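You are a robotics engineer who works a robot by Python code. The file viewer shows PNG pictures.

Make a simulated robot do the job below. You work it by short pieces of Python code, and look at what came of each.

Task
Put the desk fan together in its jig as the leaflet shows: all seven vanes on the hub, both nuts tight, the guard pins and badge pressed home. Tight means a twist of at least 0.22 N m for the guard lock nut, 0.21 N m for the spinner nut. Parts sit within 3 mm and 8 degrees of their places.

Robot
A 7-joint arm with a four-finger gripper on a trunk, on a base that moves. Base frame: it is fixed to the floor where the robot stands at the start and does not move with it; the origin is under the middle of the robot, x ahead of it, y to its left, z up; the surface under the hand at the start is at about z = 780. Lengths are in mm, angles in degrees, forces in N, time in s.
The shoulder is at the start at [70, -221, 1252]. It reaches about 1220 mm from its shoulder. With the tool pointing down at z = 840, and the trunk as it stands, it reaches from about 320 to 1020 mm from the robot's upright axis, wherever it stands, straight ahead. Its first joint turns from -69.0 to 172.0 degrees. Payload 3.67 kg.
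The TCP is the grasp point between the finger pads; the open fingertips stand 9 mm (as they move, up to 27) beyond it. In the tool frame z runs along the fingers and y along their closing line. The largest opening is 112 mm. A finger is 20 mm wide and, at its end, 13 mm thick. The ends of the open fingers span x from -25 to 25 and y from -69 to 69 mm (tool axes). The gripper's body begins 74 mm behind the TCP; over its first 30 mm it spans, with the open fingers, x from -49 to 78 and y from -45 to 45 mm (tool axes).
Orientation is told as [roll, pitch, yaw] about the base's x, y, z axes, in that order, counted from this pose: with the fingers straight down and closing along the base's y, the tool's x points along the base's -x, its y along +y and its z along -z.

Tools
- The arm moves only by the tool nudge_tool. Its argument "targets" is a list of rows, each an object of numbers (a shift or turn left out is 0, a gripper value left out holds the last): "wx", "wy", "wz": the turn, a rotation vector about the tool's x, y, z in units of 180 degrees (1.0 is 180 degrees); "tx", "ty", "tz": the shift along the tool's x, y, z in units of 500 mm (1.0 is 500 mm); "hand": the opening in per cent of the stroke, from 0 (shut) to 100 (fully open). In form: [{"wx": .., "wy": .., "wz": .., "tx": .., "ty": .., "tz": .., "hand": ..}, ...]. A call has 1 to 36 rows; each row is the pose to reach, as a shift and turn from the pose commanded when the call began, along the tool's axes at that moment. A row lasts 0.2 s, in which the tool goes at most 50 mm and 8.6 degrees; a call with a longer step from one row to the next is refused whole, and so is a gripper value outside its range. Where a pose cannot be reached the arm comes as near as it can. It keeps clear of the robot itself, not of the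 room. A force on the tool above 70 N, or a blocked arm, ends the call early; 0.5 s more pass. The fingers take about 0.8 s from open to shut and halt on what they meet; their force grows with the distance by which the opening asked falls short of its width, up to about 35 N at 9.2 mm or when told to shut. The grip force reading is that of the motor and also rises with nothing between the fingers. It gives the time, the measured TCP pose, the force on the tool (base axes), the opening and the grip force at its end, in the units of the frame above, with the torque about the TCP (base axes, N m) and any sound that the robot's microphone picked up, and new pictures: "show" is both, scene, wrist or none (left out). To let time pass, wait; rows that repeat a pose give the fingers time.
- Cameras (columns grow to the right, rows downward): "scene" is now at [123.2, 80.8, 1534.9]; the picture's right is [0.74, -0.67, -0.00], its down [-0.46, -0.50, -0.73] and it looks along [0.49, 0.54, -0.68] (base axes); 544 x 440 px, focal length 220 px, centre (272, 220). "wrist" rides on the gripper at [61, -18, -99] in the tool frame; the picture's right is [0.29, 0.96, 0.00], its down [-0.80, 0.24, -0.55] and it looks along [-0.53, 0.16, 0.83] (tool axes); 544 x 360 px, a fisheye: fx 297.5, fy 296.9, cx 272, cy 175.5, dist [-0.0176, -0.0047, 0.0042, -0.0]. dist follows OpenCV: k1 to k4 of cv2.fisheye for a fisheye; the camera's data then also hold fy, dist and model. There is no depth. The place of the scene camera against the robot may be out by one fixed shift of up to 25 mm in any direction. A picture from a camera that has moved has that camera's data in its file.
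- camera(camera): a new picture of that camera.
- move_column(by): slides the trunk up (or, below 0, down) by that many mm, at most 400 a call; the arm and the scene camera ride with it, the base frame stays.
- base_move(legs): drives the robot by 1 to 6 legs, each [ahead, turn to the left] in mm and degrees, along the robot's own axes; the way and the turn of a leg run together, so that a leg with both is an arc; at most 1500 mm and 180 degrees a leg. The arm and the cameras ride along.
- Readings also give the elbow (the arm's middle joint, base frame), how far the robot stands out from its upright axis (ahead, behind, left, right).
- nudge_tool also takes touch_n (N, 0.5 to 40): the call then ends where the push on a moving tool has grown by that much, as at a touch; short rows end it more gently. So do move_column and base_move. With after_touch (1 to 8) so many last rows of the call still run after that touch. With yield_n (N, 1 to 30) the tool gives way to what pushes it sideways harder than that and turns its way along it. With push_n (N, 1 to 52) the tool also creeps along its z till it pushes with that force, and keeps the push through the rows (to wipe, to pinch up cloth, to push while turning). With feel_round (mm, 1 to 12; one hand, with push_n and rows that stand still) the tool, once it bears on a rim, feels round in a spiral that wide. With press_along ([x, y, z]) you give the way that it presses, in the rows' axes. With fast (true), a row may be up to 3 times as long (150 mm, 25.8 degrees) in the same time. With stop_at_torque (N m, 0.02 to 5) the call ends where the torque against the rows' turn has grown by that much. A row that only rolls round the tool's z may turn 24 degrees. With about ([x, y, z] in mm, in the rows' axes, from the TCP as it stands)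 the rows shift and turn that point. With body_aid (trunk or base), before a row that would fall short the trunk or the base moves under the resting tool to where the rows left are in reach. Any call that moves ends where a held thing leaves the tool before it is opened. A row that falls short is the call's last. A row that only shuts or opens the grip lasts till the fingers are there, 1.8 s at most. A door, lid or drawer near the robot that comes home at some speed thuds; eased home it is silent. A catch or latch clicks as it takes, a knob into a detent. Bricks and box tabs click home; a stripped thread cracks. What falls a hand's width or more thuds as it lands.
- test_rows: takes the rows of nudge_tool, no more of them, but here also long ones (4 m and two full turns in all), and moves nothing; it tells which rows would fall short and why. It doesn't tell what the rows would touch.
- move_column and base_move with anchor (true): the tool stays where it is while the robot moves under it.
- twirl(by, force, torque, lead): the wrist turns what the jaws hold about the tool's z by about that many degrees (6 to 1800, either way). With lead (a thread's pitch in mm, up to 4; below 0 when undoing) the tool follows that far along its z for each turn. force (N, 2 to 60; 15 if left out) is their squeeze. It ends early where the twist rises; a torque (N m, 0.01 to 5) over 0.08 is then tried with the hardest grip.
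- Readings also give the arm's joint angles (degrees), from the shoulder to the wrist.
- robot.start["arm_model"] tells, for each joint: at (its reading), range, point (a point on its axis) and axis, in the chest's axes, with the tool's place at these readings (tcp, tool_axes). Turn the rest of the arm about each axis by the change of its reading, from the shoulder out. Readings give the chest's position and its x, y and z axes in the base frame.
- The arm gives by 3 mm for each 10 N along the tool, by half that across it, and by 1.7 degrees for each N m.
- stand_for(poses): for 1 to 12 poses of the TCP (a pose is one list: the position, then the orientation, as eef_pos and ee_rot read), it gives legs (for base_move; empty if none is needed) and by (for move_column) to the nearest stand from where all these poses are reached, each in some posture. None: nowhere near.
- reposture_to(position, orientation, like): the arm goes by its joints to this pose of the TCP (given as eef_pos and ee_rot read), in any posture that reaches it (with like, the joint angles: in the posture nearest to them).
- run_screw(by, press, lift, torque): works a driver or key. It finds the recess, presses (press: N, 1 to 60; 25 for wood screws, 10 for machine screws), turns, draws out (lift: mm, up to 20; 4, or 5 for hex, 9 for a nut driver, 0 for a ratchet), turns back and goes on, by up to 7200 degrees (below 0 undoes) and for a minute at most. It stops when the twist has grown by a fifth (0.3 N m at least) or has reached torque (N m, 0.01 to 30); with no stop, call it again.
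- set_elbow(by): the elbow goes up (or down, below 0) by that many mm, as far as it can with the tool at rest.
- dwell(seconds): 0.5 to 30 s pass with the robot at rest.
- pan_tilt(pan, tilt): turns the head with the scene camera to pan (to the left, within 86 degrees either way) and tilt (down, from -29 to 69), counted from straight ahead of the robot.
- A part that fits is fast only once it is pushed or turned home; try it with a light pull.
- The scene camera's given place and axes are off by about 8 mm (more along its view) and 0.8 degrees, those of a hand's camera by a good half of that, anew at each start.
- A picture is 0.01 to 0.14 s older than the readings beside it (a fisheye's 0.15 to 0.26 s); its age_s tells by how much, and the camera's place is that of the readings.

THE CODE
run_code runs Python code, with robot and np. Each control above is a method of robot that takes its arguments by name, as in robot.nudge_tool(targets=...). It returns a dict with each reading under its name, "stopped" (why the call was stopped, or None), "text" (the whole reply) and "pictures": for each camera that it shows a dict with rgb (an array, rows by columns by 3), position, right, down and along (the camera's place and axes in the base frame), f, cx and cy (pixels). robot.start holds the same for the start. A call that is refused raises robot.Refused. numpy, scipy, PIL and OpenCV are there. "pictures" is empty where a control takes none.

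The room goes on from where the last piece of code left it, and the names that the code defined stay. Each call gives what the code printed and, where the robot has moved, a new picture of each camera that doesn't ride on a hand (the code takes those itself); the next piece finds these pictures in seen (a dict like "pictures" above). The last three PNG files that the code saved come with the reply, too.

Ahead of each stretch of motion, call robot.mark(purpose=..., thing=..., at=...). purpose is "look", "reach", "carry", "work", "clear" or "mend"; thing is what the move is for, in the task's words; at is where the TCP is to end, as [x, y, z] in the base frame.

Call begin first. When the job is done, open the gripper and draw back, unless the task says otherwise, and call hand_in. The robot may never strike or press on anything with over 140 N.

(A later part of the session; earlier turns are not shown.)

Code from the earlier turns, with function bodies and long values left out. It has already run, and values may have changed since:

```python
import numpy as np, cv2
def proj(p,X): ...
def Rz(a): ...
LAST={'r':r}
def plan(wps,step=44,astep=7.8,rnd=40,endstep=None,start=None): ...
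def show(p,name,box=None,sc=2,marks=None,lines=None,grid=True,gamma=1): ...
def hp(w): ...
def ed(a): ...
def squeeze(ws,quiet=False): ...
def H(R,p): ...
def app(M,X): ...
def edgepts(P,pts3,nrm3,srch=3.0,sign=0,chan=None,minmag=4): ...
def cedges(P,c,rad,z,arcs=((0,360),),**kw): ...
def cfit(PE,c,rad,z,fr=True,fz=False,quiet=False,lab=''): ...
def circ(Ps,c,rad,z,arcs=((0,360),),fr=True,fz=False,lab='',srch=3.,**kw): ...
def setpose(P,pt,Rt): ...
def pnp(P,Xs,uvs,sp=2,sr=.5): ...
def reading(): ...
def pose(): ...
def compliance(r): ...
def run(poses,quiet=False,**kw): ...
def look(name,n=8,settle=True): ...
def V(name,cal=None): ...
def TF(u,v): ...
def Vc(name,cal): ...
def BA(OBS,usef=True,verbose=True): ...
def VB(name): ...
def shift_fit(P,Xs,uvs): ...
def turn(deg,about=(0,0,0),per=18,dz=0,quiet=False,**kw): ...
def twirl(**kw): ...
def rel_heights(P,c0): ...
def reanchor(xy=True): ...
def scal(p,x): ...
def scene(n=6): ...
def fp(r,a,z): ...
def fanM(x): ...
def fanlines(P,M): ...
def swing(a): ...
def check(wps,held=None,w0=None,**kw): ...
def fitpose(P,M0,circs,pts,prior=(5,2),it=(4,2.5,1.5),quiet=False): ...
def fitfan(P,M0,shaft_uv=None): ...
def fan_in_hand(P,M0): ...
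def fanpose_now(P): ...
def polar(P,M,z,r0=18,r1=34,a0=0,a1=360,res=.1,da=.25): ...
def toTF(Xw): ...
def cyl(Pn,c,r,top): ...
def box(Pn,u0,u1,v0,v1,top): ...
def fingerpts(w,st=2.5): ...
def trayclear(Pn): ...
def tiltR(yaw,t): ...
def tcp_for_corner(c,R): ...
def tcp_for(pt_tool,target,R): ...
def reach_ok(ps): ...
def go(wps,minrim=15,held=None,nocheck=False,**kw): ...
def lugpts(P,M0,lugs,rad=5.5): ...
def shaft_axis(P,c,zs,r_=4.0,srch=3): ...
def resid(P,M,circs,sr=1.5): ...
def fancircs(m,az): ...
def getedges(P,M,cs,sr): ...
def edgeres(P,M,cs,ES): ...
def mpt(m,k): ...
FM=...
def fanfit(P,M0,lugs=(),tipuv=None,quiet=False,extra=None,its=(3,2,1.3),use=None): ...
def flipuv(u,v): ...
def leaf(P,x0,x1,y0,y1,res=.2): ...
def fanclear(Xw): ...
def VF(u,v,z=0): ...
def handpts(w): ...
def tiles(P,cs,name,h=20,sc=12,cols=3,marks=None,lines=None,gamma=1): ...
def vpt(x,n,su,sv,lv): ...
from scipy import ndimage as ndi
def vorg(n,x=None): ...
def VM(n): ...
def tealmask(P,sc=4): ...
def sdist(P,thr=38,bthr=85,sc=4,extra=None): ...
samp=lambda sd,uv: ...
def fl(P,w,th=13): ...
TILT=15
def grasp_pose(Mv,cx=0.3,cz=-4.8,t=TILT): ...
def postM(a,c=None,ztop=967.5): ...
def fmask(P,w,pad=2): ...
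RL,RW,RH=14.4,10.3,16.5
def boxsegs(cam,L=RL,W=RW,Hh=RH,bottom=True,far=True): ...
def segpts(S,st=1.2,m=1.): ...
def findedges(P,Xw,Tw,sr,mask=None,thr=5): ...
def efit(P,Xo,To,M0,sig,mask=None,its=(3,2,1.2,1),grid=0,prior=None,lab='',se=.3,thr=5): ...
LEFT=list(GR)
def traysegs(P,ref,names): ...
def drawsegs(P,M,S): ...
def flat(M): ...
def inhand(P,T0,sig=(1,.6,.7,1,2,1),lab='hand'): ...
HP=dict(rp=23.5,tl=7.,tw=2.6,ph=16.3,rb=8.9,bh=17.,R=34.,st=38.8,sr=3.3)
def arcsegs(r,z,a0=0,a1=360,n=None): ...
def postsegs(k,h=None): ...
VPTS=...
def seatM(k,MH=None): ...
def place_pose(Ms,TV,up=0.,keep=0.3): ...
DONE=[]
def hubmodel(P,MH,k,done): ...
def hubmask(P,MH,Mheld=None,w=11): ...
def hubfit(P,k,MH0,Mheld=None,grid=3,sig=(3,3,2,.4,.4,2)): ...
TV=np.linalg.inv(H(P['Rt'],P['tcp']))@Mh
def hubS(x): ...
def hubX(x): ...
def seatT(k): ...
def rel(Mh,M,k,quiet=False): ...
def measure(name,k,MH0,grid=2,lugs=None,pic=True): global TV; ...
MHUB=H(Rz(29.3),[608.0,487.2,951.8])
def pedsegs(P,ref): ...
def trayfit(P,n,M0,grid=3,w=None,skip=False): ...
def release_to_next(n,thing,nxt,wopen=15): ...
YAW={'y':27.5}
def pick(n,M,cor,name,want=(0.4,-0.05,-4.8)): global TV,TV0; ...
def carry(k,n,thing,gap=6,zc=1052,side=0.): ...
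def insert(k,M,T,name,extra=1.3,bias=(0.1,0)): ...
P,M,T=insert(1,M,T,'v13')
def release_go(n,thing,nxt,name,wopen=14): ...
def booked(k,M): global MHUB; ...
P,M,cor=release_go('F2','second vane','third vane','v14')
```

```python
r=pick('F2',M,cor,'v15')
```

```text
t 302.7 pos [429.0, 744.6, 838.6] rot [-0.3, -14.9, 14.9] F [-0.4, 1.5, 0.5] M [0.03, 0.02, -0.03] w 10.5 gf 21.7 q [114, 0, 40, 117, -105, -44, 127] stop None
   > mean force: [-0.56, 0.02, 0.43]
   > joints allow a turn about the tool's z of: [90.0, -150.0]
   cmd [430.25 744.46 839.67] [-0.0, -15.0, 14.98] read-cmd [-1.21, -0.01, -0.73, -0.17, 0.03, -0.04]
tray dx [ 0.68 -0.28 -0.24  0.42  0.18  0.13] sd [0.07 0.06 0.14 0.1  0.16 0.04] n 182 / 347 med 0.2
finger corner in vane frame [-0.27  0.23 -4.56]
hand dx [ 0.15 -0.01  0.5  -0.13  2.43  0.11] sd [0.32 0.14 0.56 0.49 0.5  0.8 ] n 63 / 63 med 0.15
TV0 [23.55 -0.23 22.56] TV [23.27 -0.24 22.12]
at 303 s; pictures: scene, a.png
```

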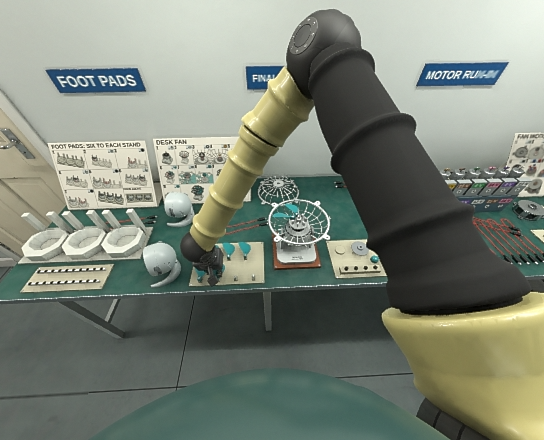

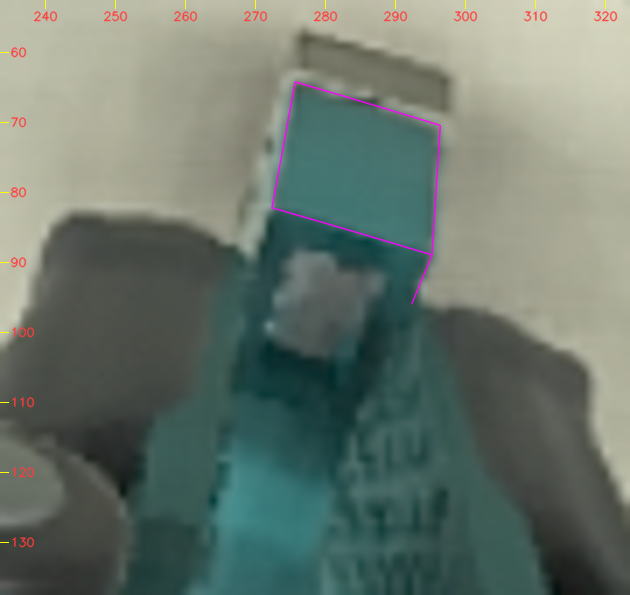

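```python
r=carry(2,'F2','third vane',side=0.2)
P,M,Mh,T=measure('v16',2,MHUB,grid=3);show(P,'a.png',gamma=.8)
```

```text
24 rows; clearance rim/stand/shaft [ 8.04 42.03 12.45] at end [ 8.04 42.03 12.45] lowest 793.0
t 308.9 pos [581.8, 519.2, 1018.9] rot [0.1, -16.7, 132.1] F [1.0, 0.1, -0.2] M [0.0, 0.0, 0.01] w 10.5 gf 21.5 q [119, 52, 52, 118, -66, -59, -56] stop None
   > joints allow a turn about the tool's z of: [320.0, -120.0]
   cmd [ 581.16  516.79 1019.21] [0.0, -16.83, 132.33] read-cmd [1.55, 2.15, -0.33, -0.1, 0.04, -0.13]
hand dx [ 0.2  -0.09  0.35  0.33  2.19  0.29] sd [0.34 0.14 0.61 0.56 0.48 0.8 ] n 51 / 63 med 0.2
hub dx [-1.09 -2.03  0.52 -0.03  0.73  0.83] sd [0.06 0.09 0.19 0.16 0.16 0.17] n 228 / 506 med 0.32
hub dx [-0.08  0.07 -0.   -0.16  0.47  0.46] sd [0.06 0.09 0.19 0.16 0.16 0.16] n 227 / 506 med 0.36
slot mouth vs post top [ 1.69 -1.52  5.27] root top vs seat [ 1.84 -1.59 21.77] rot [0.24 0.5  0.02]
hub [607.84 485.42 952.92] 29.94
at 309 s; pictures: scene, b.png, a.png
```

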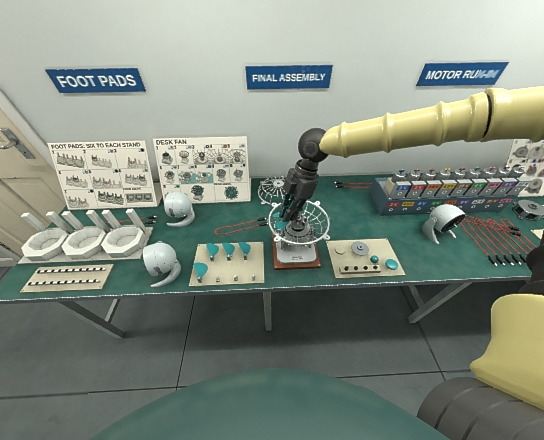

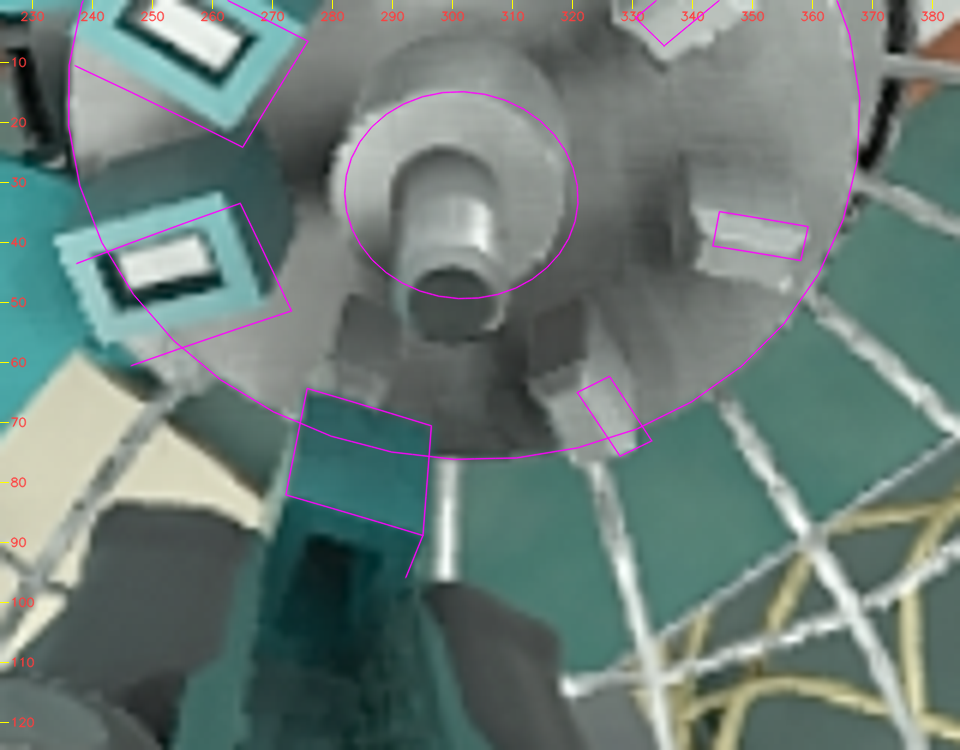

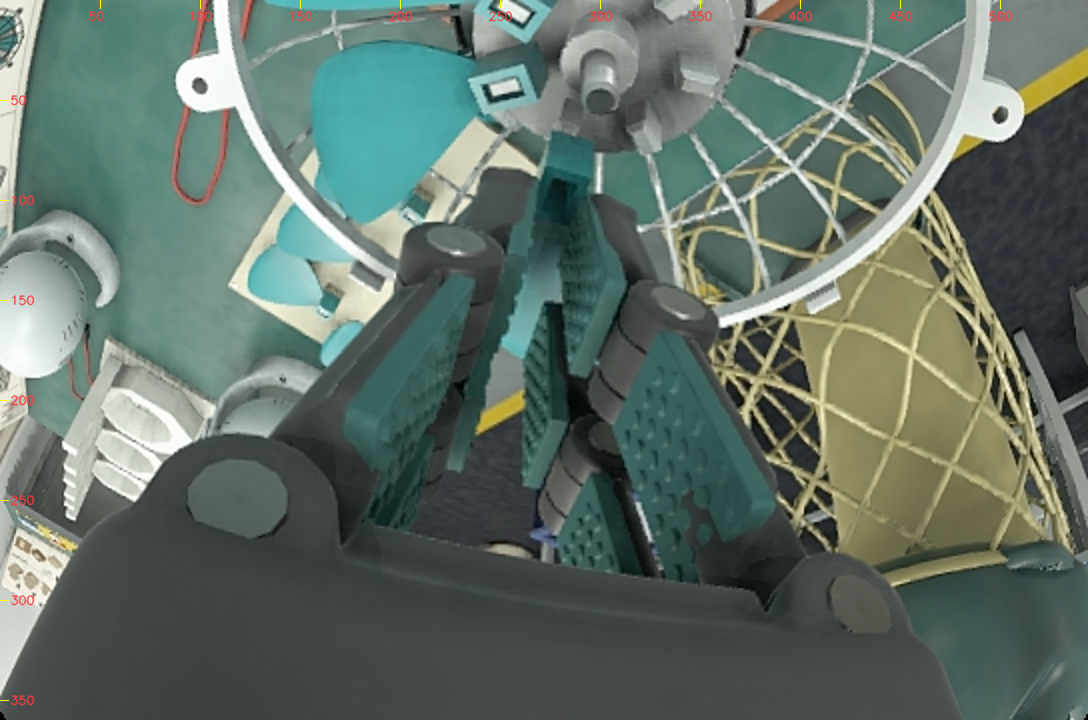

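```python
def vislugs(P,Mf,w=11):
    mk=fmask(P,w,pad=8);out=[]
    for a in(45,135,225,315):
        uv=proj(P,app(Mf,mpt(FM,a)))
        if 12<uv[0]<532 and 12<uv[1]<348 and not mk[int(uv[1]),int(uv[0])]:out.append(a)
    return tuple(out)
def guardfit(P,c0,w=11,grid=4):
    M0=H(Rz(15.05),c0);az=fitfan(P,M0)
    S=np.array(arcsegs(FM['rimo'],FM['rimz'],0,360,72)+arcsegs(FM['rimi'],FM['rimz'],0,360,72))+[FM['gx'],FM['gy'],0]
    ang=np.degrees(np.arctan2(S[:,0,1],S[:,0,0]))+2.5;S=S[np.abs((ang+22.5)%45-22.5)>5.5]
    S=np.concatenate([S]+[np.array(arcsegs(2.7,0,0,360,12))+mpt(FM,a) for a in(45,135,225,315) for _ in range(2)])
    Xo,To=segpts(S,3,1.5)
    M=efit(P,Xo,To,M0,[4,4,3,.3,.3,.3],fmask(P,w),grid=grid,its=(3,2,1.3,1),lab='guard')
    return M,S
def score(P,M,Xo,To,mask):
    e,n,ok=findedges(P,app(M,Xo),To@M[:3,:3].T,.6,mask,6);return ok.sum()
def hubfit(P,k,MH0,Mheld=None,grid=3,sig=(3,3,2,.4,.4,2),w=11):
    Mg,_=guardfit(P,MH0[:3,3]-[0.3,0,30.3],w);hubfit.Mg=Mg
    c=app(Mg,np.array([.3,0,30.3]));y0=np.degrees(np.arctan2(MH0[1,0],MH0[0,0]))
    S=hubmodel(P,MH0,k,DONE);Xo,To=segpts(S,.8,.4);best=None
    for dy in(0,-2,2,-4,4):
        M0=H(Rz(y0+dy),c);mk=hubmask(P,M0,Mheld,w)
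        M=efit(P,Xo,To,M0,(1,1,.3,.6,.6,2),mk,its=(2,1.3,1),lab=None,thr=4);sc=score(P,M,Xo,To,mk)
        if best is None or sc>best[0]:best=(sc,M)
    M=best[1];M=efit(P,Xo,To,H(flat(M)[:3,:3],np.r_[M[:2,3],c[2]]),(1,1,.3,.6,.6,2),hubmask(P,M,Mheld,w),its=(1.5,1,1),lab='hub',thr=4)
    print('score',best[0],'hub in fan',app(np.linalg.inv(Mg),M[:3,3]))
    return M,S
M,S=hubfit(P,2,MHUB,Mh);T=rel(Mh,M,2);print(M[:3,3],np.degrees(np.arctan2(M[1,0],M[0,0])))
show(P,'b.png',box=(225,0,385,125),sc=6,lines=drawsegs(P,M,S),gamma=.8)
for nm,k in(('v12',1),('v7',0)):
    Q=V(nm);d0=DONE;DONE=list(range(k));Mq,_=hubfit(Q,k,MHUB,H(Q['Rt'],Q['tcp'])@TV);print(nm,Mq[:3,3],np.degrees(np.arctan2(Mq[1,0],Mq[0,0])));DONE=d0
```

```text
guard dx [ 0.21 -2.09 -0.2  -0.07 -0.07  0.15] sd [0.12 0.1  0.06 0.15 0.13 0.07] n 193 / 472 med 0.13
hub dx [-0.08  0.1  -0.27 -0.63  1.71 -0.12] sd [0.06 0.08 0.17 0.15 0.15 0.12] n 274 / 506 med 0.3
score 199 hub in fan [-0.51  0.41 30.03]
slot mouth vs post top [1.11 0.91 6.3 ] root top vs seat [ 1.22  1.22 22.8 ] rot [-1.09  0.39  3.71]
[607.7  486.02 951.93] 26.235680332234555
guard dx [ 0.25 -1.22  0.45  0.22  0.05  0.08] sd [0.12 0.26 0.07 0.22 0.16 0.16] n 145 / 472 med 0.12
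hub dx [-0.03 -0.   -0.13 -0.58  0.44 -0.01] sd [0.05 0.1  0.19 0.17 0.17 0.13] n 203 / 480 med 0.28
score 118 hub in fan [ 0.11  0.26 30.17]
v12 [608.25 486.75 952.72] 26.50161229726769
guard dx [-0.88 -0.05  0.8  -0.1  -0.22 -0.21] sd [0.11 0.11 0.06 0.12 0.13 0.06] n 190 / 472 med 0.12
hub dx [ 0.02  0.01 -0.19 -0.14 -0.77 -0.01] sd [0.09 0.04 0.16 0.12 0.14 0.11] n 278 / 456 med 0.25
score 217 hub in fan [ 0.9  -0.06 30.11]
v7 [607.52 487.62 953.  ] 27.888707691109175
at 309 s; pictures: b.png
```

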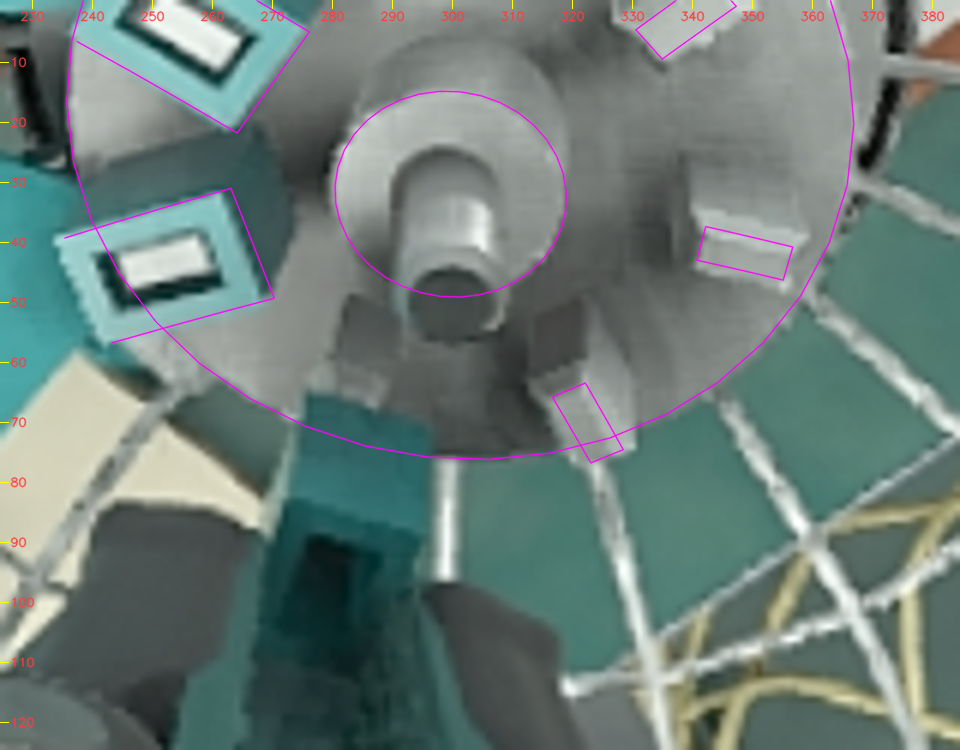

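```python
PL,PW,PS=9.3,5.2,13.
def postbody(k,cam):
    T=H(Rz(360/7*k),Rz(360/7*k)@[HP['rp'],0,0]);c=app(np.linalg.inv(T),cam);l,w=PL/2,PW/2;S=[]
    cs=[(-l,-w),(l,-w),(l,w),(-l,w)];vis=[c[1]<-w-10,c[0]>l+10,c[1]>w+10,c[0]<-l-10]
    for i in range(4):
        a,b=cs[i],cs[(i+1)%4]
        if vis[i]:S+=[((*a,0),(*b,0)),((*a,PS),(*b,PS))]
        if vis[i] or vis[i-1]:S.append(((*a,0),(*a,PS)))
    return [app(T,np.array(s,float)) for s in S]
def hubmodel(P,MH,k,done):
    cam=app(np.linalg.inv(MH),P['position']);S=[]
    for j in range(7):
        if j!=k:S+=postsegs(j)
        if j not in done:S+=postbody(j,cam)
    S+=arcsegs(8.9,17)
    for j in range(7):
        if j not in done:S+=arcsegs(HP['R'],0,360/7*(j-.5),360/7*(j+.5),5)
    for j in done:
        T=seatT(j)@H(np.eye(3),[.35,0,.1]);l,w=RL/2,RW/2
        S+=[app(T,np.array(s,float)) for s in(((-l,-w,0),(-l,w,0)),((-l,-w,0),(l,-w,0)),((-l,w,0),(l,w,0)))]
        l,w=4.9,2.85;c=[(-l,-w,0),(l,-w,0),(l,w,0),(-l,w,0)];S+=[app(T,np.array([c[i],c[(i+1)%4]],float)) for i in range(4)]
    return np.array(S)
def dense(P,M0,Xo,To,mask,dxy=2.5,st=.5,dyaw=6,sty=1):
    g=P['rgb'].astype(np.float32);gx=ndi.gaussian_filter(g,(.7,.7,0),order=(0,1,0));gy=ndi.gaussian_filter(g,(.7,.7,0),order=(1,0,0))
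    J=[(gx*gx).sum(2),(gx*gy).sum(2),(gy*gy).sum(2)];res=[]
    uv0=proj(P,app(M0,Xo));ok=~mask[np.clip(np.round(uv0[:,1]).astype(int),0,359),np.clip(np.round(uv0[:,0]).astype(int),0,543)]&(uv0[:,1]>4);Xo,To=Xo[ok],To[ok]
    for a in np.arange(-dyaw,dyaw+.01,sty):
        M=M0@H(Rz(a),[0,0,0]);Xw=app(M,Xo);uv=proj(P,Xw);t=proj(P,Xw+.2*To@M[:3,:3].T)-uv;t/=np.linalg.norm(t,axis=1)[:,None];n=np.c_[-t[:,1],t[:,0]]
        jx=proj(P,Xw+[1,0,0])-uv;jy=proj(P,Xw+[0,1,0])-uv
        ds=np.array([(x,y) for x in np.arange(-dxy,dxy+.01,st) for y in np.arange(-dxy,dxy+.01,st)])
        q=uv[None]+ds[:,0,None,None]*jx[None]+ds[:,1,None,None]*jy[None]
        v=[ndi.map_coordinates(j,[q[...,1],q[...,0]],order=1,mode='nearest') for j in J]
        e=np.maximum(v[0]*n[:,0]**2+2*v[1]*n[:,0]*n[:,1]+v[2]*n[:,1]**2,0)**.25
        sc=e.mean(1);i=sc.argmax();res.append((sc[i],a,ds[i]))
    sc,a,d=max(res,key=lambda r:r[0]);M=M0@H(Rz(a),[0,0,0]);M[:2,3]+=d
    return M,[round(float(r[0]),2) for r in res]
def hubfit(P,k,MH0,Mheld=None,grid=3,w=11):
    Mg,_=guardfit(P,MH0[:3,3]-[0.3,0,30.2],w);hubfit.Mg=Mg
    c=app(Mg,np.array([.3,0,30.2]));M0=H(flat(MH0)[:3,:3],c)
    S=hubmodel(P,M0,k,DONE);Xo,To=segpts(S,.8,.4)
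    M,sc=dense(P,M0,Xo,To,hubmask(P,M0,Mheld,w));print(sc)
    M=efit(P,Xo,To,M,(1,1,.3,.6,.6,2),hubmask(P,M,Mheld,w),its=(1.3,1,1),lab='hub',thr=4)
    print('hub in fan',app(np.linalg.inv(Mg),M[:3,3]))
    return M,S
M,S=hubfit(P,2,MHUB,Mh);T=rel(Mh,M,2);print(M[:3,3],np.degrees(np.arctan2(M[1,0],M[0,0])))
show(P,'b.png',box=(225,0,385,125),sc=7,lines=drawsegs(P,M,S),gamma=.8)
for nm,k in(('v12',1),('v7',0)):
    Q=V(nm);d0=DONE;DONE=list(range(k));Mq,Sq=hubfit(Q,k,MHUB,H(Q['Rt'],Q['tcp'])@TV);print(nm,Mq[:3,3],np.degrees(np.arctan2(Mq[1,0],Mq[0,0])));DONE=d0
show(Q,'a.png',box=(225,0,385,125),sc=7,lines=drawsegs(Q,Mq,Sq),gamma=.8)
```

```text
guard dx [ 0.21 -2.1  -0.3  -0.06 -0.06  0.15] sd [0.12 0.11 0.06 0.15 0.13 0.07] n 193 / 472 med 0.13
[4.72, 4.97, 5.04, 4.8, 4.47, 4.19, 3.91, 3.72, 3.62, 3.5, 3.44, 3.38, 3.33]
hub dx [-0.09 -0.26  0.59 -0.59  1.4   0.41] sd [0.06 0.06 0.16 0.15 0.15 0.08] n 501 / 893 med 0.28
hub in fan [-0.09  0.34 30.79]
slot mouth vs post top [1.35 1.28 5.55] root top vs seat [ 1.45  1.51 22.05] rot [-0.78  0.36  4.07]
[608.13 486.06 952.69] 25.871881573157232
guard dx [ 0.25 -1.22  0.34  0.22  0.04  0.08] sd [0.12 0.26 0.07 0.22 0.16 0.16] n 145 / 472 med 0.1
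[3.93, 4.03, 4.22, 4.34, 4.58, 4.97, 5.19, 5.03, 4.73, 4.47, 4.19, 4.11, 4.12]
hub dx [-0.39 -0.49  0.87 -0.28  1.54  0.26] sd [0.03 0.07 0.14 0.13 0.14 0.08] n 531 / 924 med 0.26
hub in fan [-0.05  1.01 31.06]
v12 [607.9  487.44 953.61] 29.729537204138428
guard dx [-0.88 -0.04  0.7  -0.1  -0.22 -0.22] sd [0.11 0.11 0.06 0.12 0.13 0.06] n 190 / 472 med 0.12
[4.04, 4.16, 4.45, 4.92, 5.33, 5.35, 5.0, 4.76, 4.39, 4.18, 4.15, 4.15, 4.1]
hub dx [ 0.04 -0.02  0.11 -0.17 -0.57 -0.57] sd [0.06 0.03 0.13 0.11 0.12 0.07] n 557 / 957 med 0.26
hub in fan [ 0.83 -0.13 30.31]
v7 [607.47 487.53 953.21] 27.905205055369155
at 309 s; pictures: b.png, a.png
```

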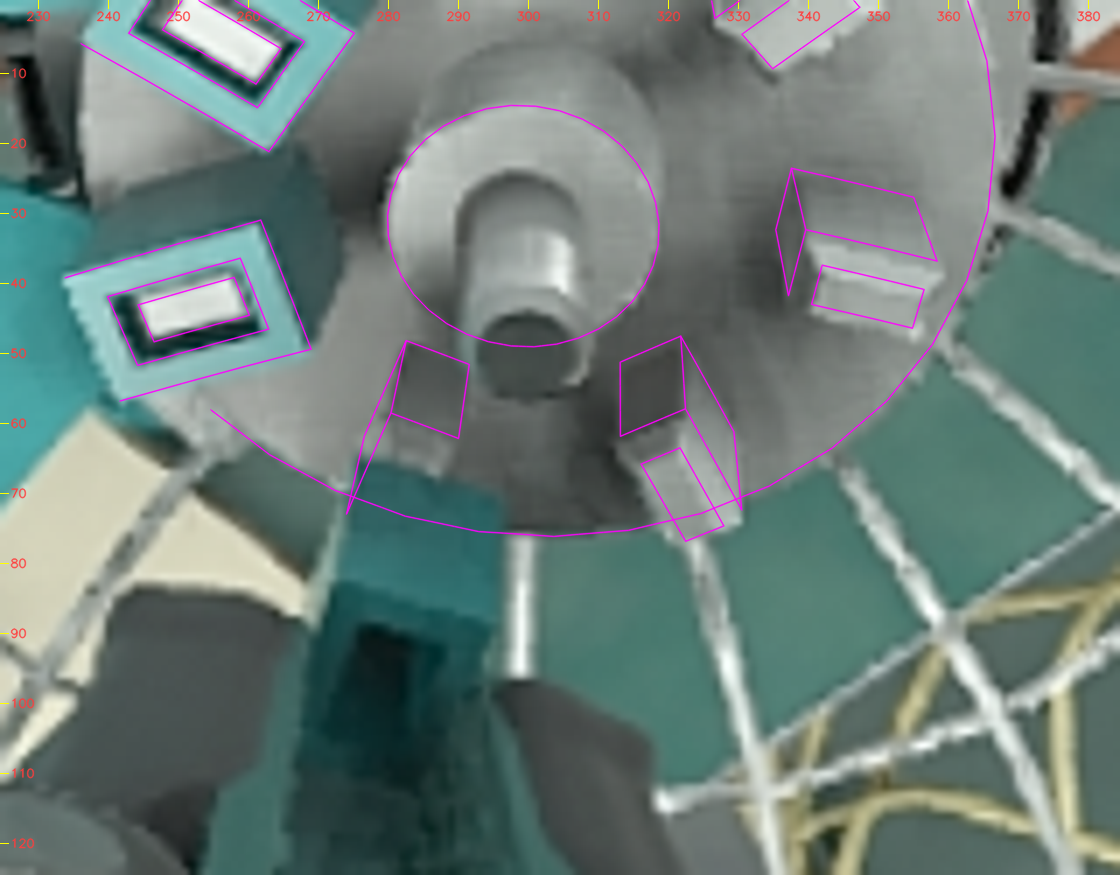

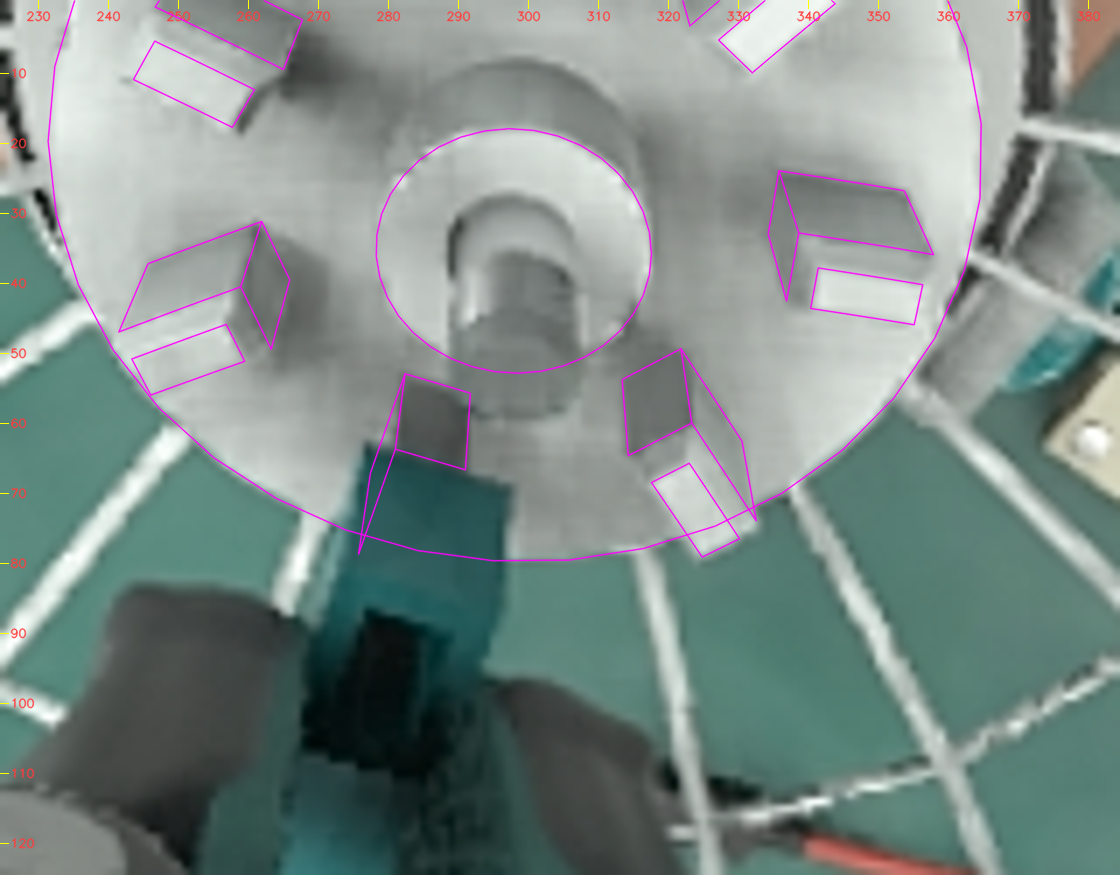

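```python
def align(k,M,Mh,T,gap=3.5):
    mo=app(T,np.array([0,0,-RH]));yw=np.degrees(np.arctan2(T[1,0],T[0,0]));c=app(Mh,np.array([0,0,-RH]))
    a=np.degrees(np.arctan2(*(M@seatT(k))[1::-1,0]));p,R=pose()
    d=Rz(a)@np.array([-mo[0],-mo[1],min(0,gap-mo[2])]);ps=[]
    for f in(.6,1):
        Q=Rz(-yw*f);ps.append((c+d*f+Q@(p-c),Q@R))
    YAW['y']-=yw
    return run(ps)
r=align(2,M,Mh,T)
P,M,Mh,T=measure('v17',2,M)
```

```text
t 310.2 pos [583.7, 518.1, 1017.6] rot [0.2, -16.9, 128.3] F [-0.4, 0.2, -0.2] M [0.01, 0.01, 0.01] w 10.5 gf 21.7 q [120, 52, 51, 118, -66, -58, -53] stop None
   > joints allow a turn about the tool's z of: [320.0, -120.0]
   cmd [ 583.86  517.27 1017.16] [0.0, -16.83, 128.26] read-cmd [0.3, 1.86, -0.11, -0.05, 0.17, 0.14]
hand dx [ 0.14 -0.01  0.49  0.28  2.05  0.5 ] sd [0.32 0.14 0.57 0.52 0.45 0.79] n 63 / 63 med 0.15
guard dx [ 0.65 -0.24 -0.35 -0.12 -0.14 -0.11] sd [0.12 0.11 0.06 0.14 0.12 0.07] n 194 / 472 med 0.13
[4.1, 4.24, 4.35, 4.61, 4.96, 5.04, 4.9, 4.68, 4.4, 4.1, 3.89, 3.8, 3.73]
hub dx [-0.11 -0.24  0.68 -0.14  1.3   0.81] sd [0.05 0.07 0.15 0.15 0.14 0.08] n 534 / 921 med 0.33
hub in fan [-0.12  0.36 30.88]
slot mouth vs post top [-0.03  0.27  3.16] root top vs seat [ 0.13  0.45 19.65] rot [-0.61  0.57  0.4 ]
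hub [608.23 486.35 953.01] 25.68
at 311 s; pictures: scene, b.png
```

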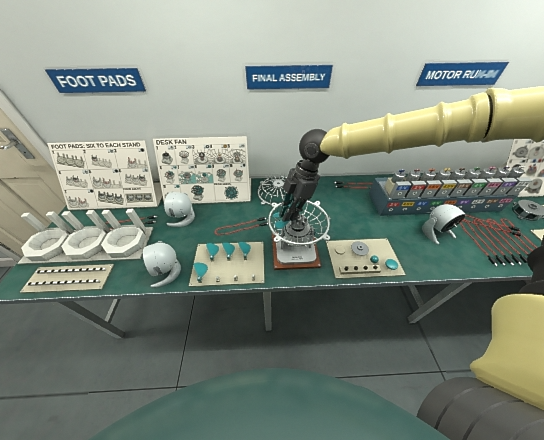

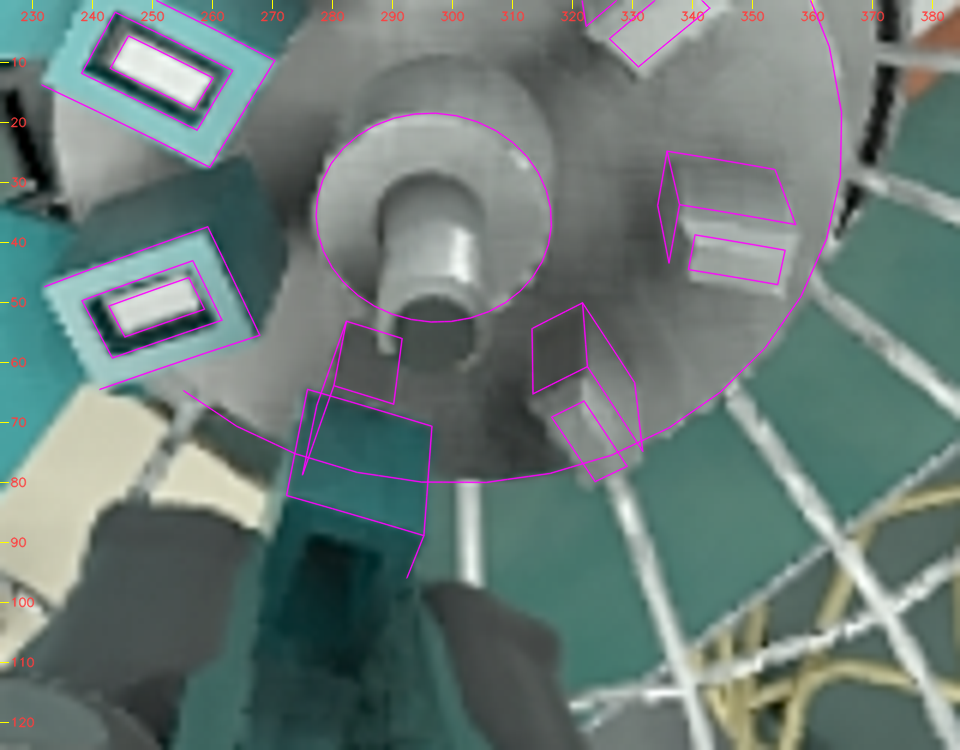

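```python
P,M,T=insert(2,M,T,'v18',extra=1.6)
```

```text
t 313.3 pos [584.4, 518.2, 997.9] rot [0.1, -16.8, 128.4] F [0.4, 0.9, 2.2] M [-0.05, -0.03, -0.02] w 10.5 gf 21.8 q [118, 52, 50, 118, -68, -57, -52] stop stopped in row 9: the force on the tool changed by as much as was asked; the commanded pose now lies on the row's line, as far along as the tool got
   > joints allow a turn about the tool's z of: [320.0, -120.0]
   > stopped in row 9: the force on the tool changed by as much as was asked; the commanded pose now lies on the row's line, as far along as the tool got
   cmd [583.99 517.54 998.12] [0.0, -16.83, 128.26] read-cmd [0.7, -0.05, -0.0, -0.13, 0.05, 0.21]
guard dx [ 1.17  0.83 -0.68  0.03 -0.08 -0.14] sd [0.11 0.11 0.05 0.11 0.11 0.07] n 199 / 472 med 0.14
[3.61, 3.73, 3.84, 4.03, 4.22, 4.49, 4.88, 5.34, 5.03, 4.81, 4.41, 4.2, 4.02]
hub dx [ 0.13 -0.42  0.4  -0.53 -0.04  0.26] sd [0.05 0.06 0.11 0.14 0.12 0.06] n 553 / 921 med 0.33
hub in fan [-0.32  0.36 30.6 ]
slot mouth vs post top [ -0.9    0.04 -15.33] root top vs seat [-0.94 -0.13  1.17] rot [ 0.61 -0.13 -0.84]
hub [608.41 487.7  952.74] 26.94 F  [0.11, 0.65, 2.2]
momen
at 314 s; pictures: scene, b.png
```

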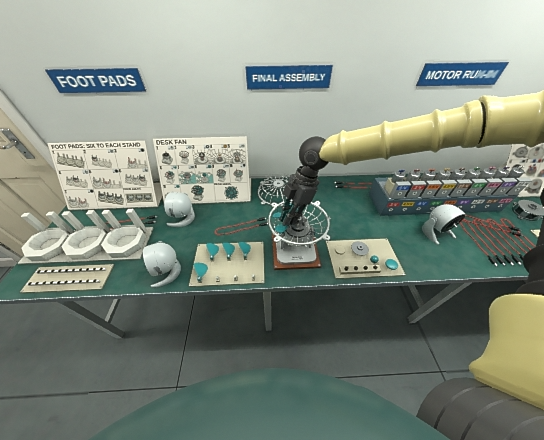

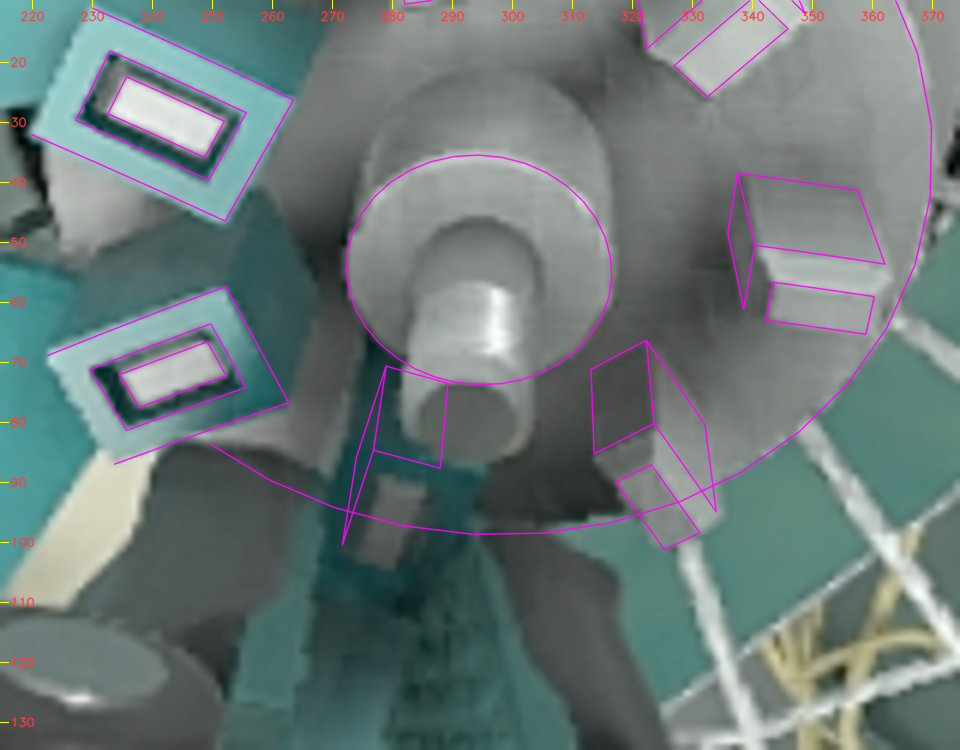

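```python
p,R=pose();robot.mark(purpose='clear',thing='third vane',at=[float(p[0]),float(p[1]),float(p[2]+14)])
r=squeeze([14]);P=look('v19',settle=False);DONE.append(2)
M2,S=hubfit(P,-1,flat(M),None,w=14);print(M2[:3,3],np.degrees(np.arctan2(M2[1,0],M2[0,0])))
Ms=M2@seatT(2);Fp=fingerpts(r['gripper_width'],1.)@P['Rt'].T+P['tcp']
for j in(1,3):
    L=app(np.linalg.inv(M2@seatT(j)),Fp);d=np.linalg.norm(np.maximum(0,np.c_[np.abs(L[:,0])-7.2,np.abs(L[:,1])-5.15,L[:,2]]),axis=1);print(j,d.min(),(d==0).sum())
print(app(np.linalg.inv(Ms),P['tcp']+P['Rt']@[25,0,26.9]))
show(P,'b.png',box=(215,40,335,135),sc=9,gamma=.6);show(V('v18'),'a.png',box=(215,40,335,135),sc=9,gamma=.6)
```

```text
t 314.4 pos [584.0, 518.0, 998.1] rot [0.1, -16.8, 128.4] F [-0.8, 0.2, -0.1] M [-0.01, -0.01, 0.0] w 13.4 gf 0.1 q [118, 52, 50, 118, -68, -57, -52] stop None
   > mean force: [-0.46, 0.16, 0.74]
   > joints allow a turn about the tool's z of: [320.0, -120.0]
guard dx [ 1.46  0.09  0.02 -0.02 -0.11 -0.16] sd [0.11 0.1  0.04 0.11 0.1  0.07] n 199 / 472 med 0.13
[3.75, 3.93, 4.13, 4.24, 4.63, 4.76, 4.55, 4.32, 3.99, 3.8, 3.66, 3.66, 3.63]
hub dx [-0.18 -0.64  0.49 -1.46  0.87  0.07] sd [0.05 0.06 0.11 0.14 0.13 0.07] n 557 / 912 med 0.31
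hub in fan [ 0.02  0.43 30.69]
[609.35 488.58 953.25] 26.00317567020599
1 0.0 1
3 0.0 5
[-1.39  1.98 -4.17]
at 314 s; pictures: scene, b.png, a.png
```

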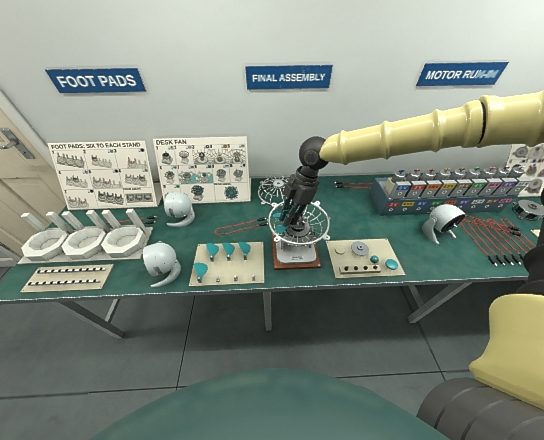

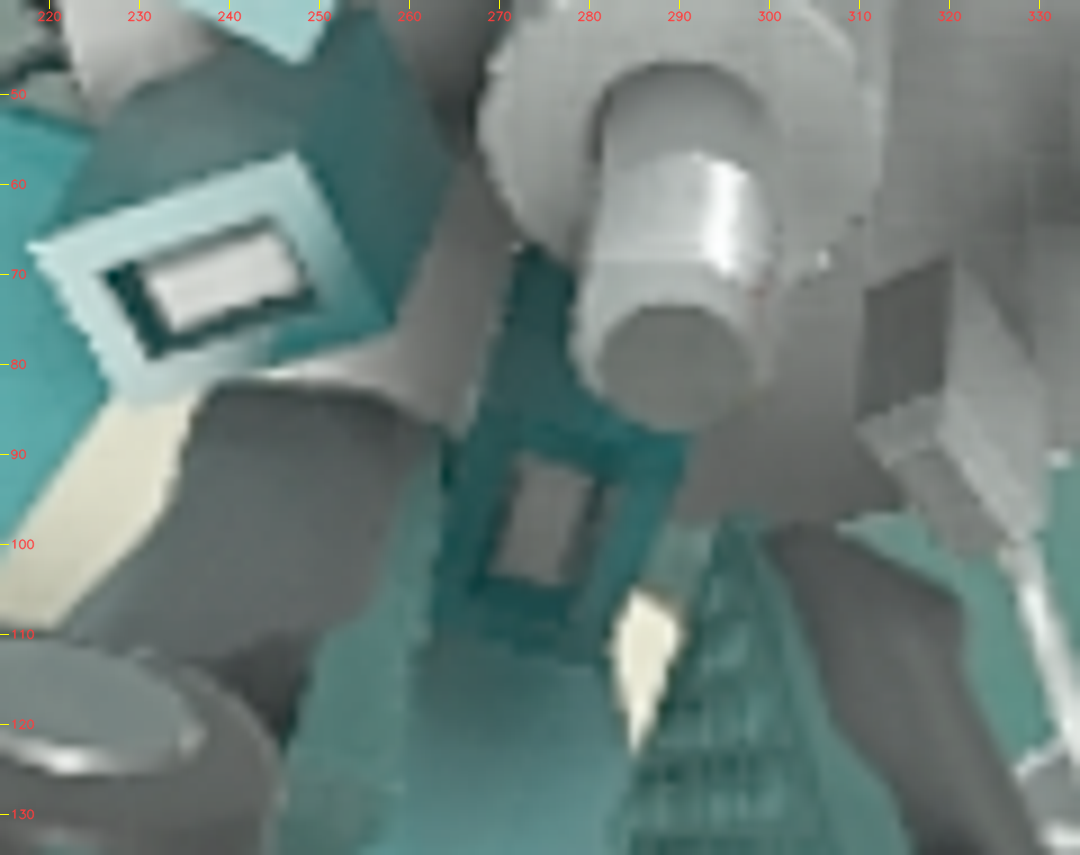

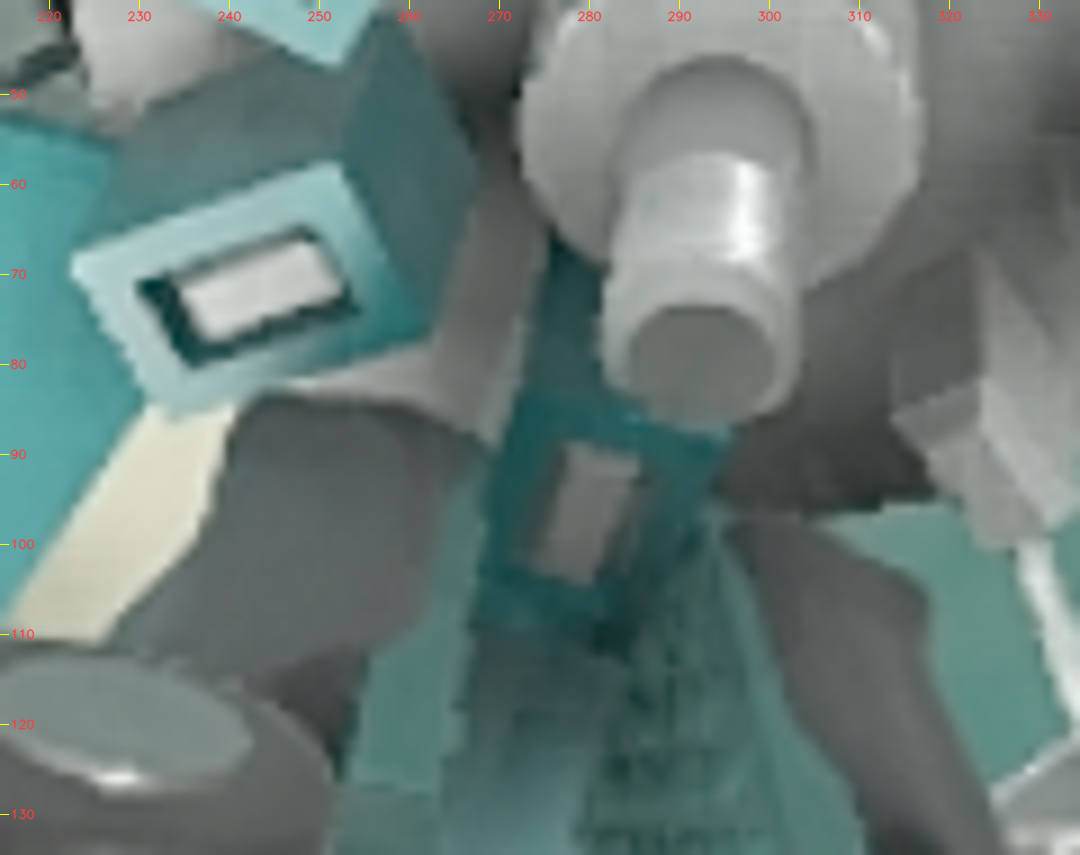

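```python
def leave_go(n,nxt,name,out=2.5,side=0.3):
    p,R=pose();yaw0=YAW['y'];pg,Rg=grasp_pose(VM(n),cx=0.8);o=out*ed(yaw0)+side*ed(yaw0+90)
    pre=[(p+o*.8+[0,0,.6],R,None),(p+o+[0,0,4],R,None),(p+o+[0,0,14],R,None)]
    wps=[(np.r_[(p+o)[:2],1045],R)];m=int(abs(yaw0-15)//60)+1
    for i in range(1,m+1): wps.append((np.r_[p[:2]+(pg[:2]-p[:2])*i/m,1045],tiltR(yaw0+(15-yaw0)*i/m,TILT),hp(24)))
    wps.append((pg+[0,0,5],Rg,hp(24)))
    mc=check(wps,rnd=25,endstep=4);assert mc[0]>12 and mc[2]>5
    ps=pre+plan(wps,rnd=25,endstep=4,start=pre[-1][:2]);assert reach_ok(ps)
    robot.mark(purpose='reach',thing=nxt,at=[float(x) for x in pg])
    r=run(ps);assert not r['stopped'] and 'out of reach' not in r['text']
    P=look(name);M,S,cor=trayfit(P,n,VM(n))
    show(P,'a.png',lines=drawsegs(P,M,S))
    uv=proj(P,M[:3,3]);show(P,'b.png',box=(uv[0]-45,uv[1]-45,uv[0]+45,uv[1]+40),sc=6,lines=drawsegs(P,M,S)+fl(P,P['w']),gamma=.7)
    return P,M,cor
DONE.remove(2);booked(2,M2)
P,M,cor=leave_go('F3','fourth vane','v20')
```

```text
24 rows; clearance rim/stand/shaft [24.65 46.17 11.63] at end [207.21 218.22 313.21] lowest 810.1
t 320.3 pos [417.7, 808.0, 842.9] rot [0.1, -14.8, 15.2] F [1.4, -0.3, 0.4] M [-0.01, 0.01, 0.0] w 23.7 gf 0.1 q [117, -9, 39, 110, -95, -38, 124] stop None
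   > joints allow a turn about the tool's z of: [50.0, -290.0]
   cmd [416.5  805.98 842.85] [-0.0, -15.0, 14.98] read-cmd [2.17, 1.52, 0.33, 0.04, 0.18, 0.23]
tray dx [-3.87  0.41  1.63  0.1   0.33 -0.  ] sd [0.2  0.07 0.47 0.14 0.18 0.07] n 211 / 300 med 0.23
finger corner in vane frame [ 4.67 -0.41 -1.43]
at 321 s; pictures: scene, a.png, b.png
```

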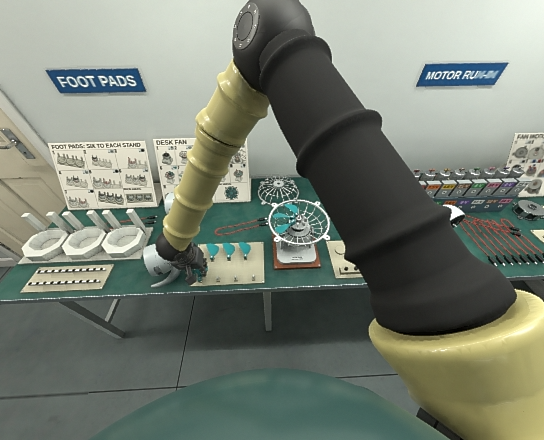

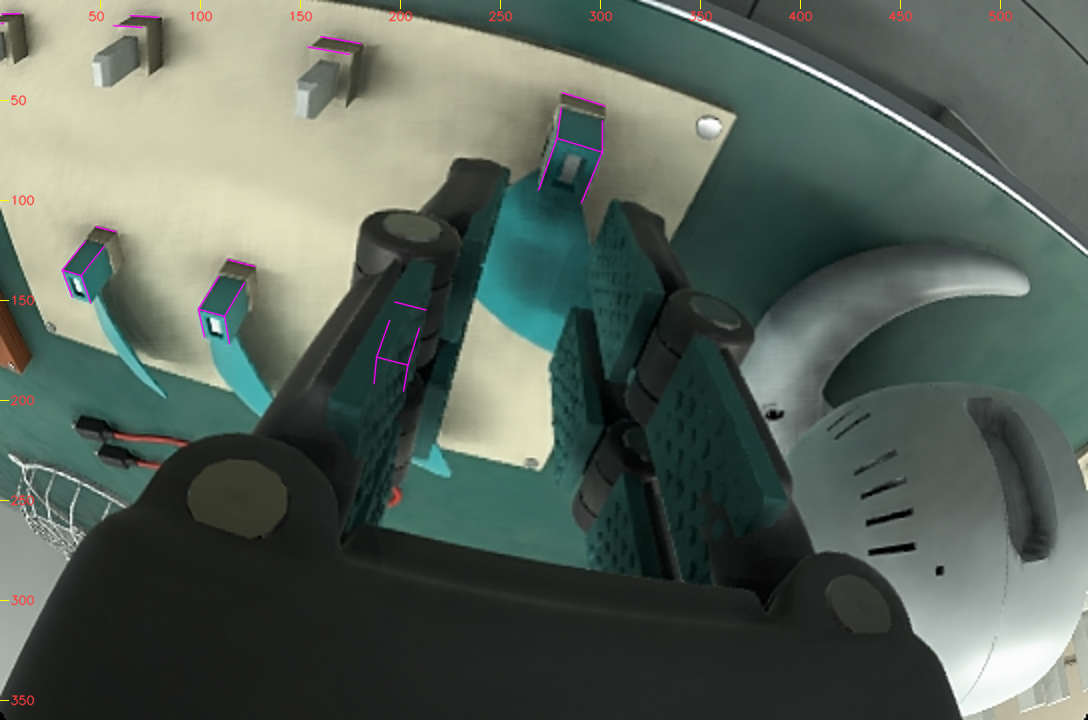

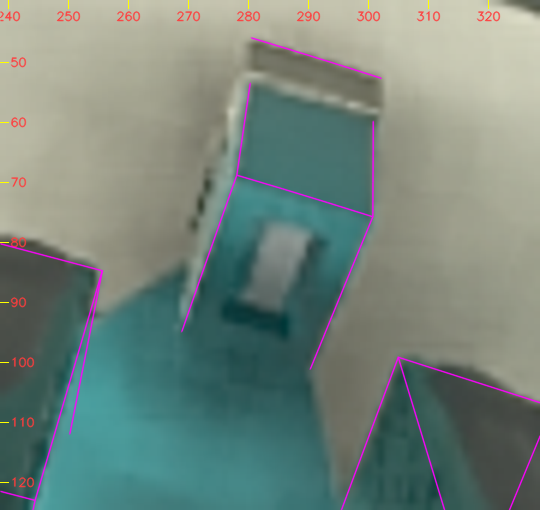

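```python
r=pick('F3',M,cor,'v21',want=(2.0,-0.1,-4.6))
```

```text
t 323.4 pos [414.0, 805.9, 838.8] rot [-0.2, -15.0, 15.3] F [-0.4, 0.3, 0.8] M [0.0, 0.04, 0.03] w 10.3 gf 21.2 q [117, -10, 38, 110, -95, -38, 125] stop None
   > mean force: [-0.57, 0.38, 0.23]
   > joints allow a turn about the tool's z of: [50.0, -290.0]
   cmd [413.85 805.59 839.68] [-0.0, -15.0, 14.98] read-cmd [0.43, 0.22, -0.81, -0.16, -0.03, 0.24]
tray dx [ 1.24 -0.25 -0.1   0.33  0.27  0.04] sd [0.22 0.08 0.5  0.14 0.19 0.07] n 195 / 300 med 0.23
finger corner in vane frame [ 0.76  0.15 -4.5 ]
hand dx [ 0.48  0.1   0.76 -0.5   2.4   0.43] sd [0.32 0.14 0.57 0.54 0.52 0.79] n 61 / 63 med 0.25
TV0 [24.57 -0.15 22.36] TV [23.91 -0.05 21.75]
at 323 s; pictures: scene, a.png
```

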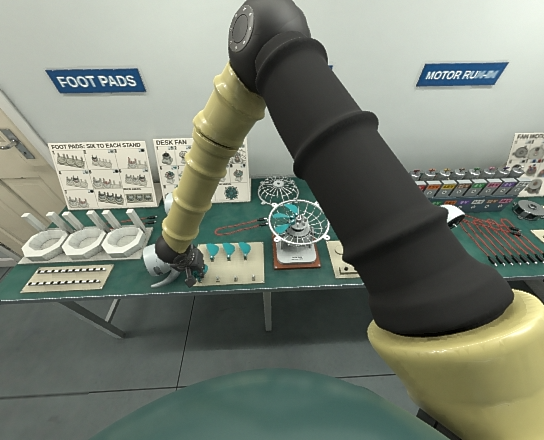

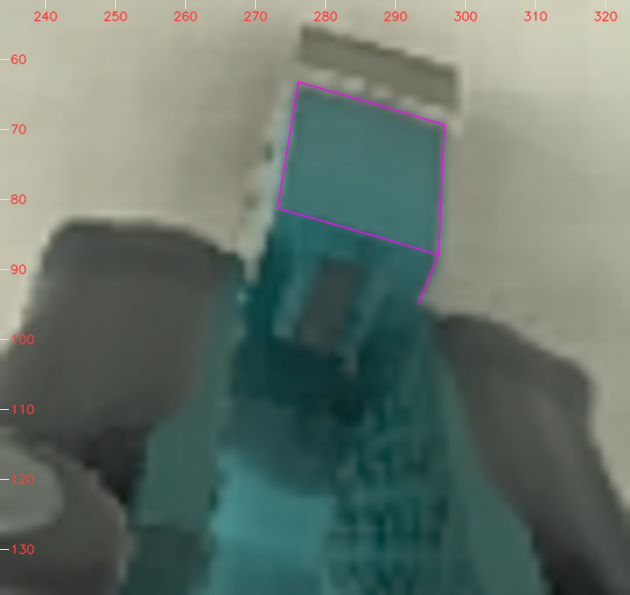

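```python
r=carry(3,'F3','fourth vane')
P,M,Mh,T=measure('v22',3,MHUB);show(P,'a.png',gamma=.8)
```

```text
31 rows; clearance rim/stand/shaft [ 7.66 42.16 13.04] at end [ 7.66 42.16 13.04] lowest 793.1
t 330.7 pos [568.9, 487.3, 1018.4] rot [-0.1, -17.1, -179.9] F [0.5, -0.6, -0.2] M [-0.04, -0.03, 0.02] w 10.3 gf 21.5 q [115, 52, 57, 116, -64, -75, -102] stop None
   > joints allow a turn about the tool's z of: [360.0, -70.0]
   cmd [ 567.7   487.4  1019.05] [0.0, -16.87, -179.71] read-cmd [1.42, 0.98, -0.25, 0.09, 0.28, -0.27]
hand dx [ 0.43  0.07  0.72 -0.45  1.82  0.24] sd [0.32 0.14 0.57 0.5  0.44 0.78] n 63 / 63 med 0.13
guard dx [ 1.    0.12  0.04 -0.12  0.07  0.01] sd [0.26 0.14 0.08 0.17 0.21 0.15] n 145 / 472 med 0.12
[4.1, 4.2, 4.27, 4.4, 4.45, 4.7, 4.79, 4.63, 4.44, 4.2, 4.02, 3.81, 3.65]
hub dx [ 0.09 -0.31  0.37 -0.67  0.29 -0.31] sd [0.09 0.03 0.17 0.15 0.15 0.08] n 519 / 900 med 0.34
hub in fan [-1.01  0.1  30.57]
slot mouth vs post top [-0.28  0.65  5.45] root top vs seat [-0.23  0.9  21.95] rot [-0.86  0.2   0.6 ]
hub [607.56 487.98 952.81] 25.69
at 331 s; pictures: scene, b.png, a.png
```

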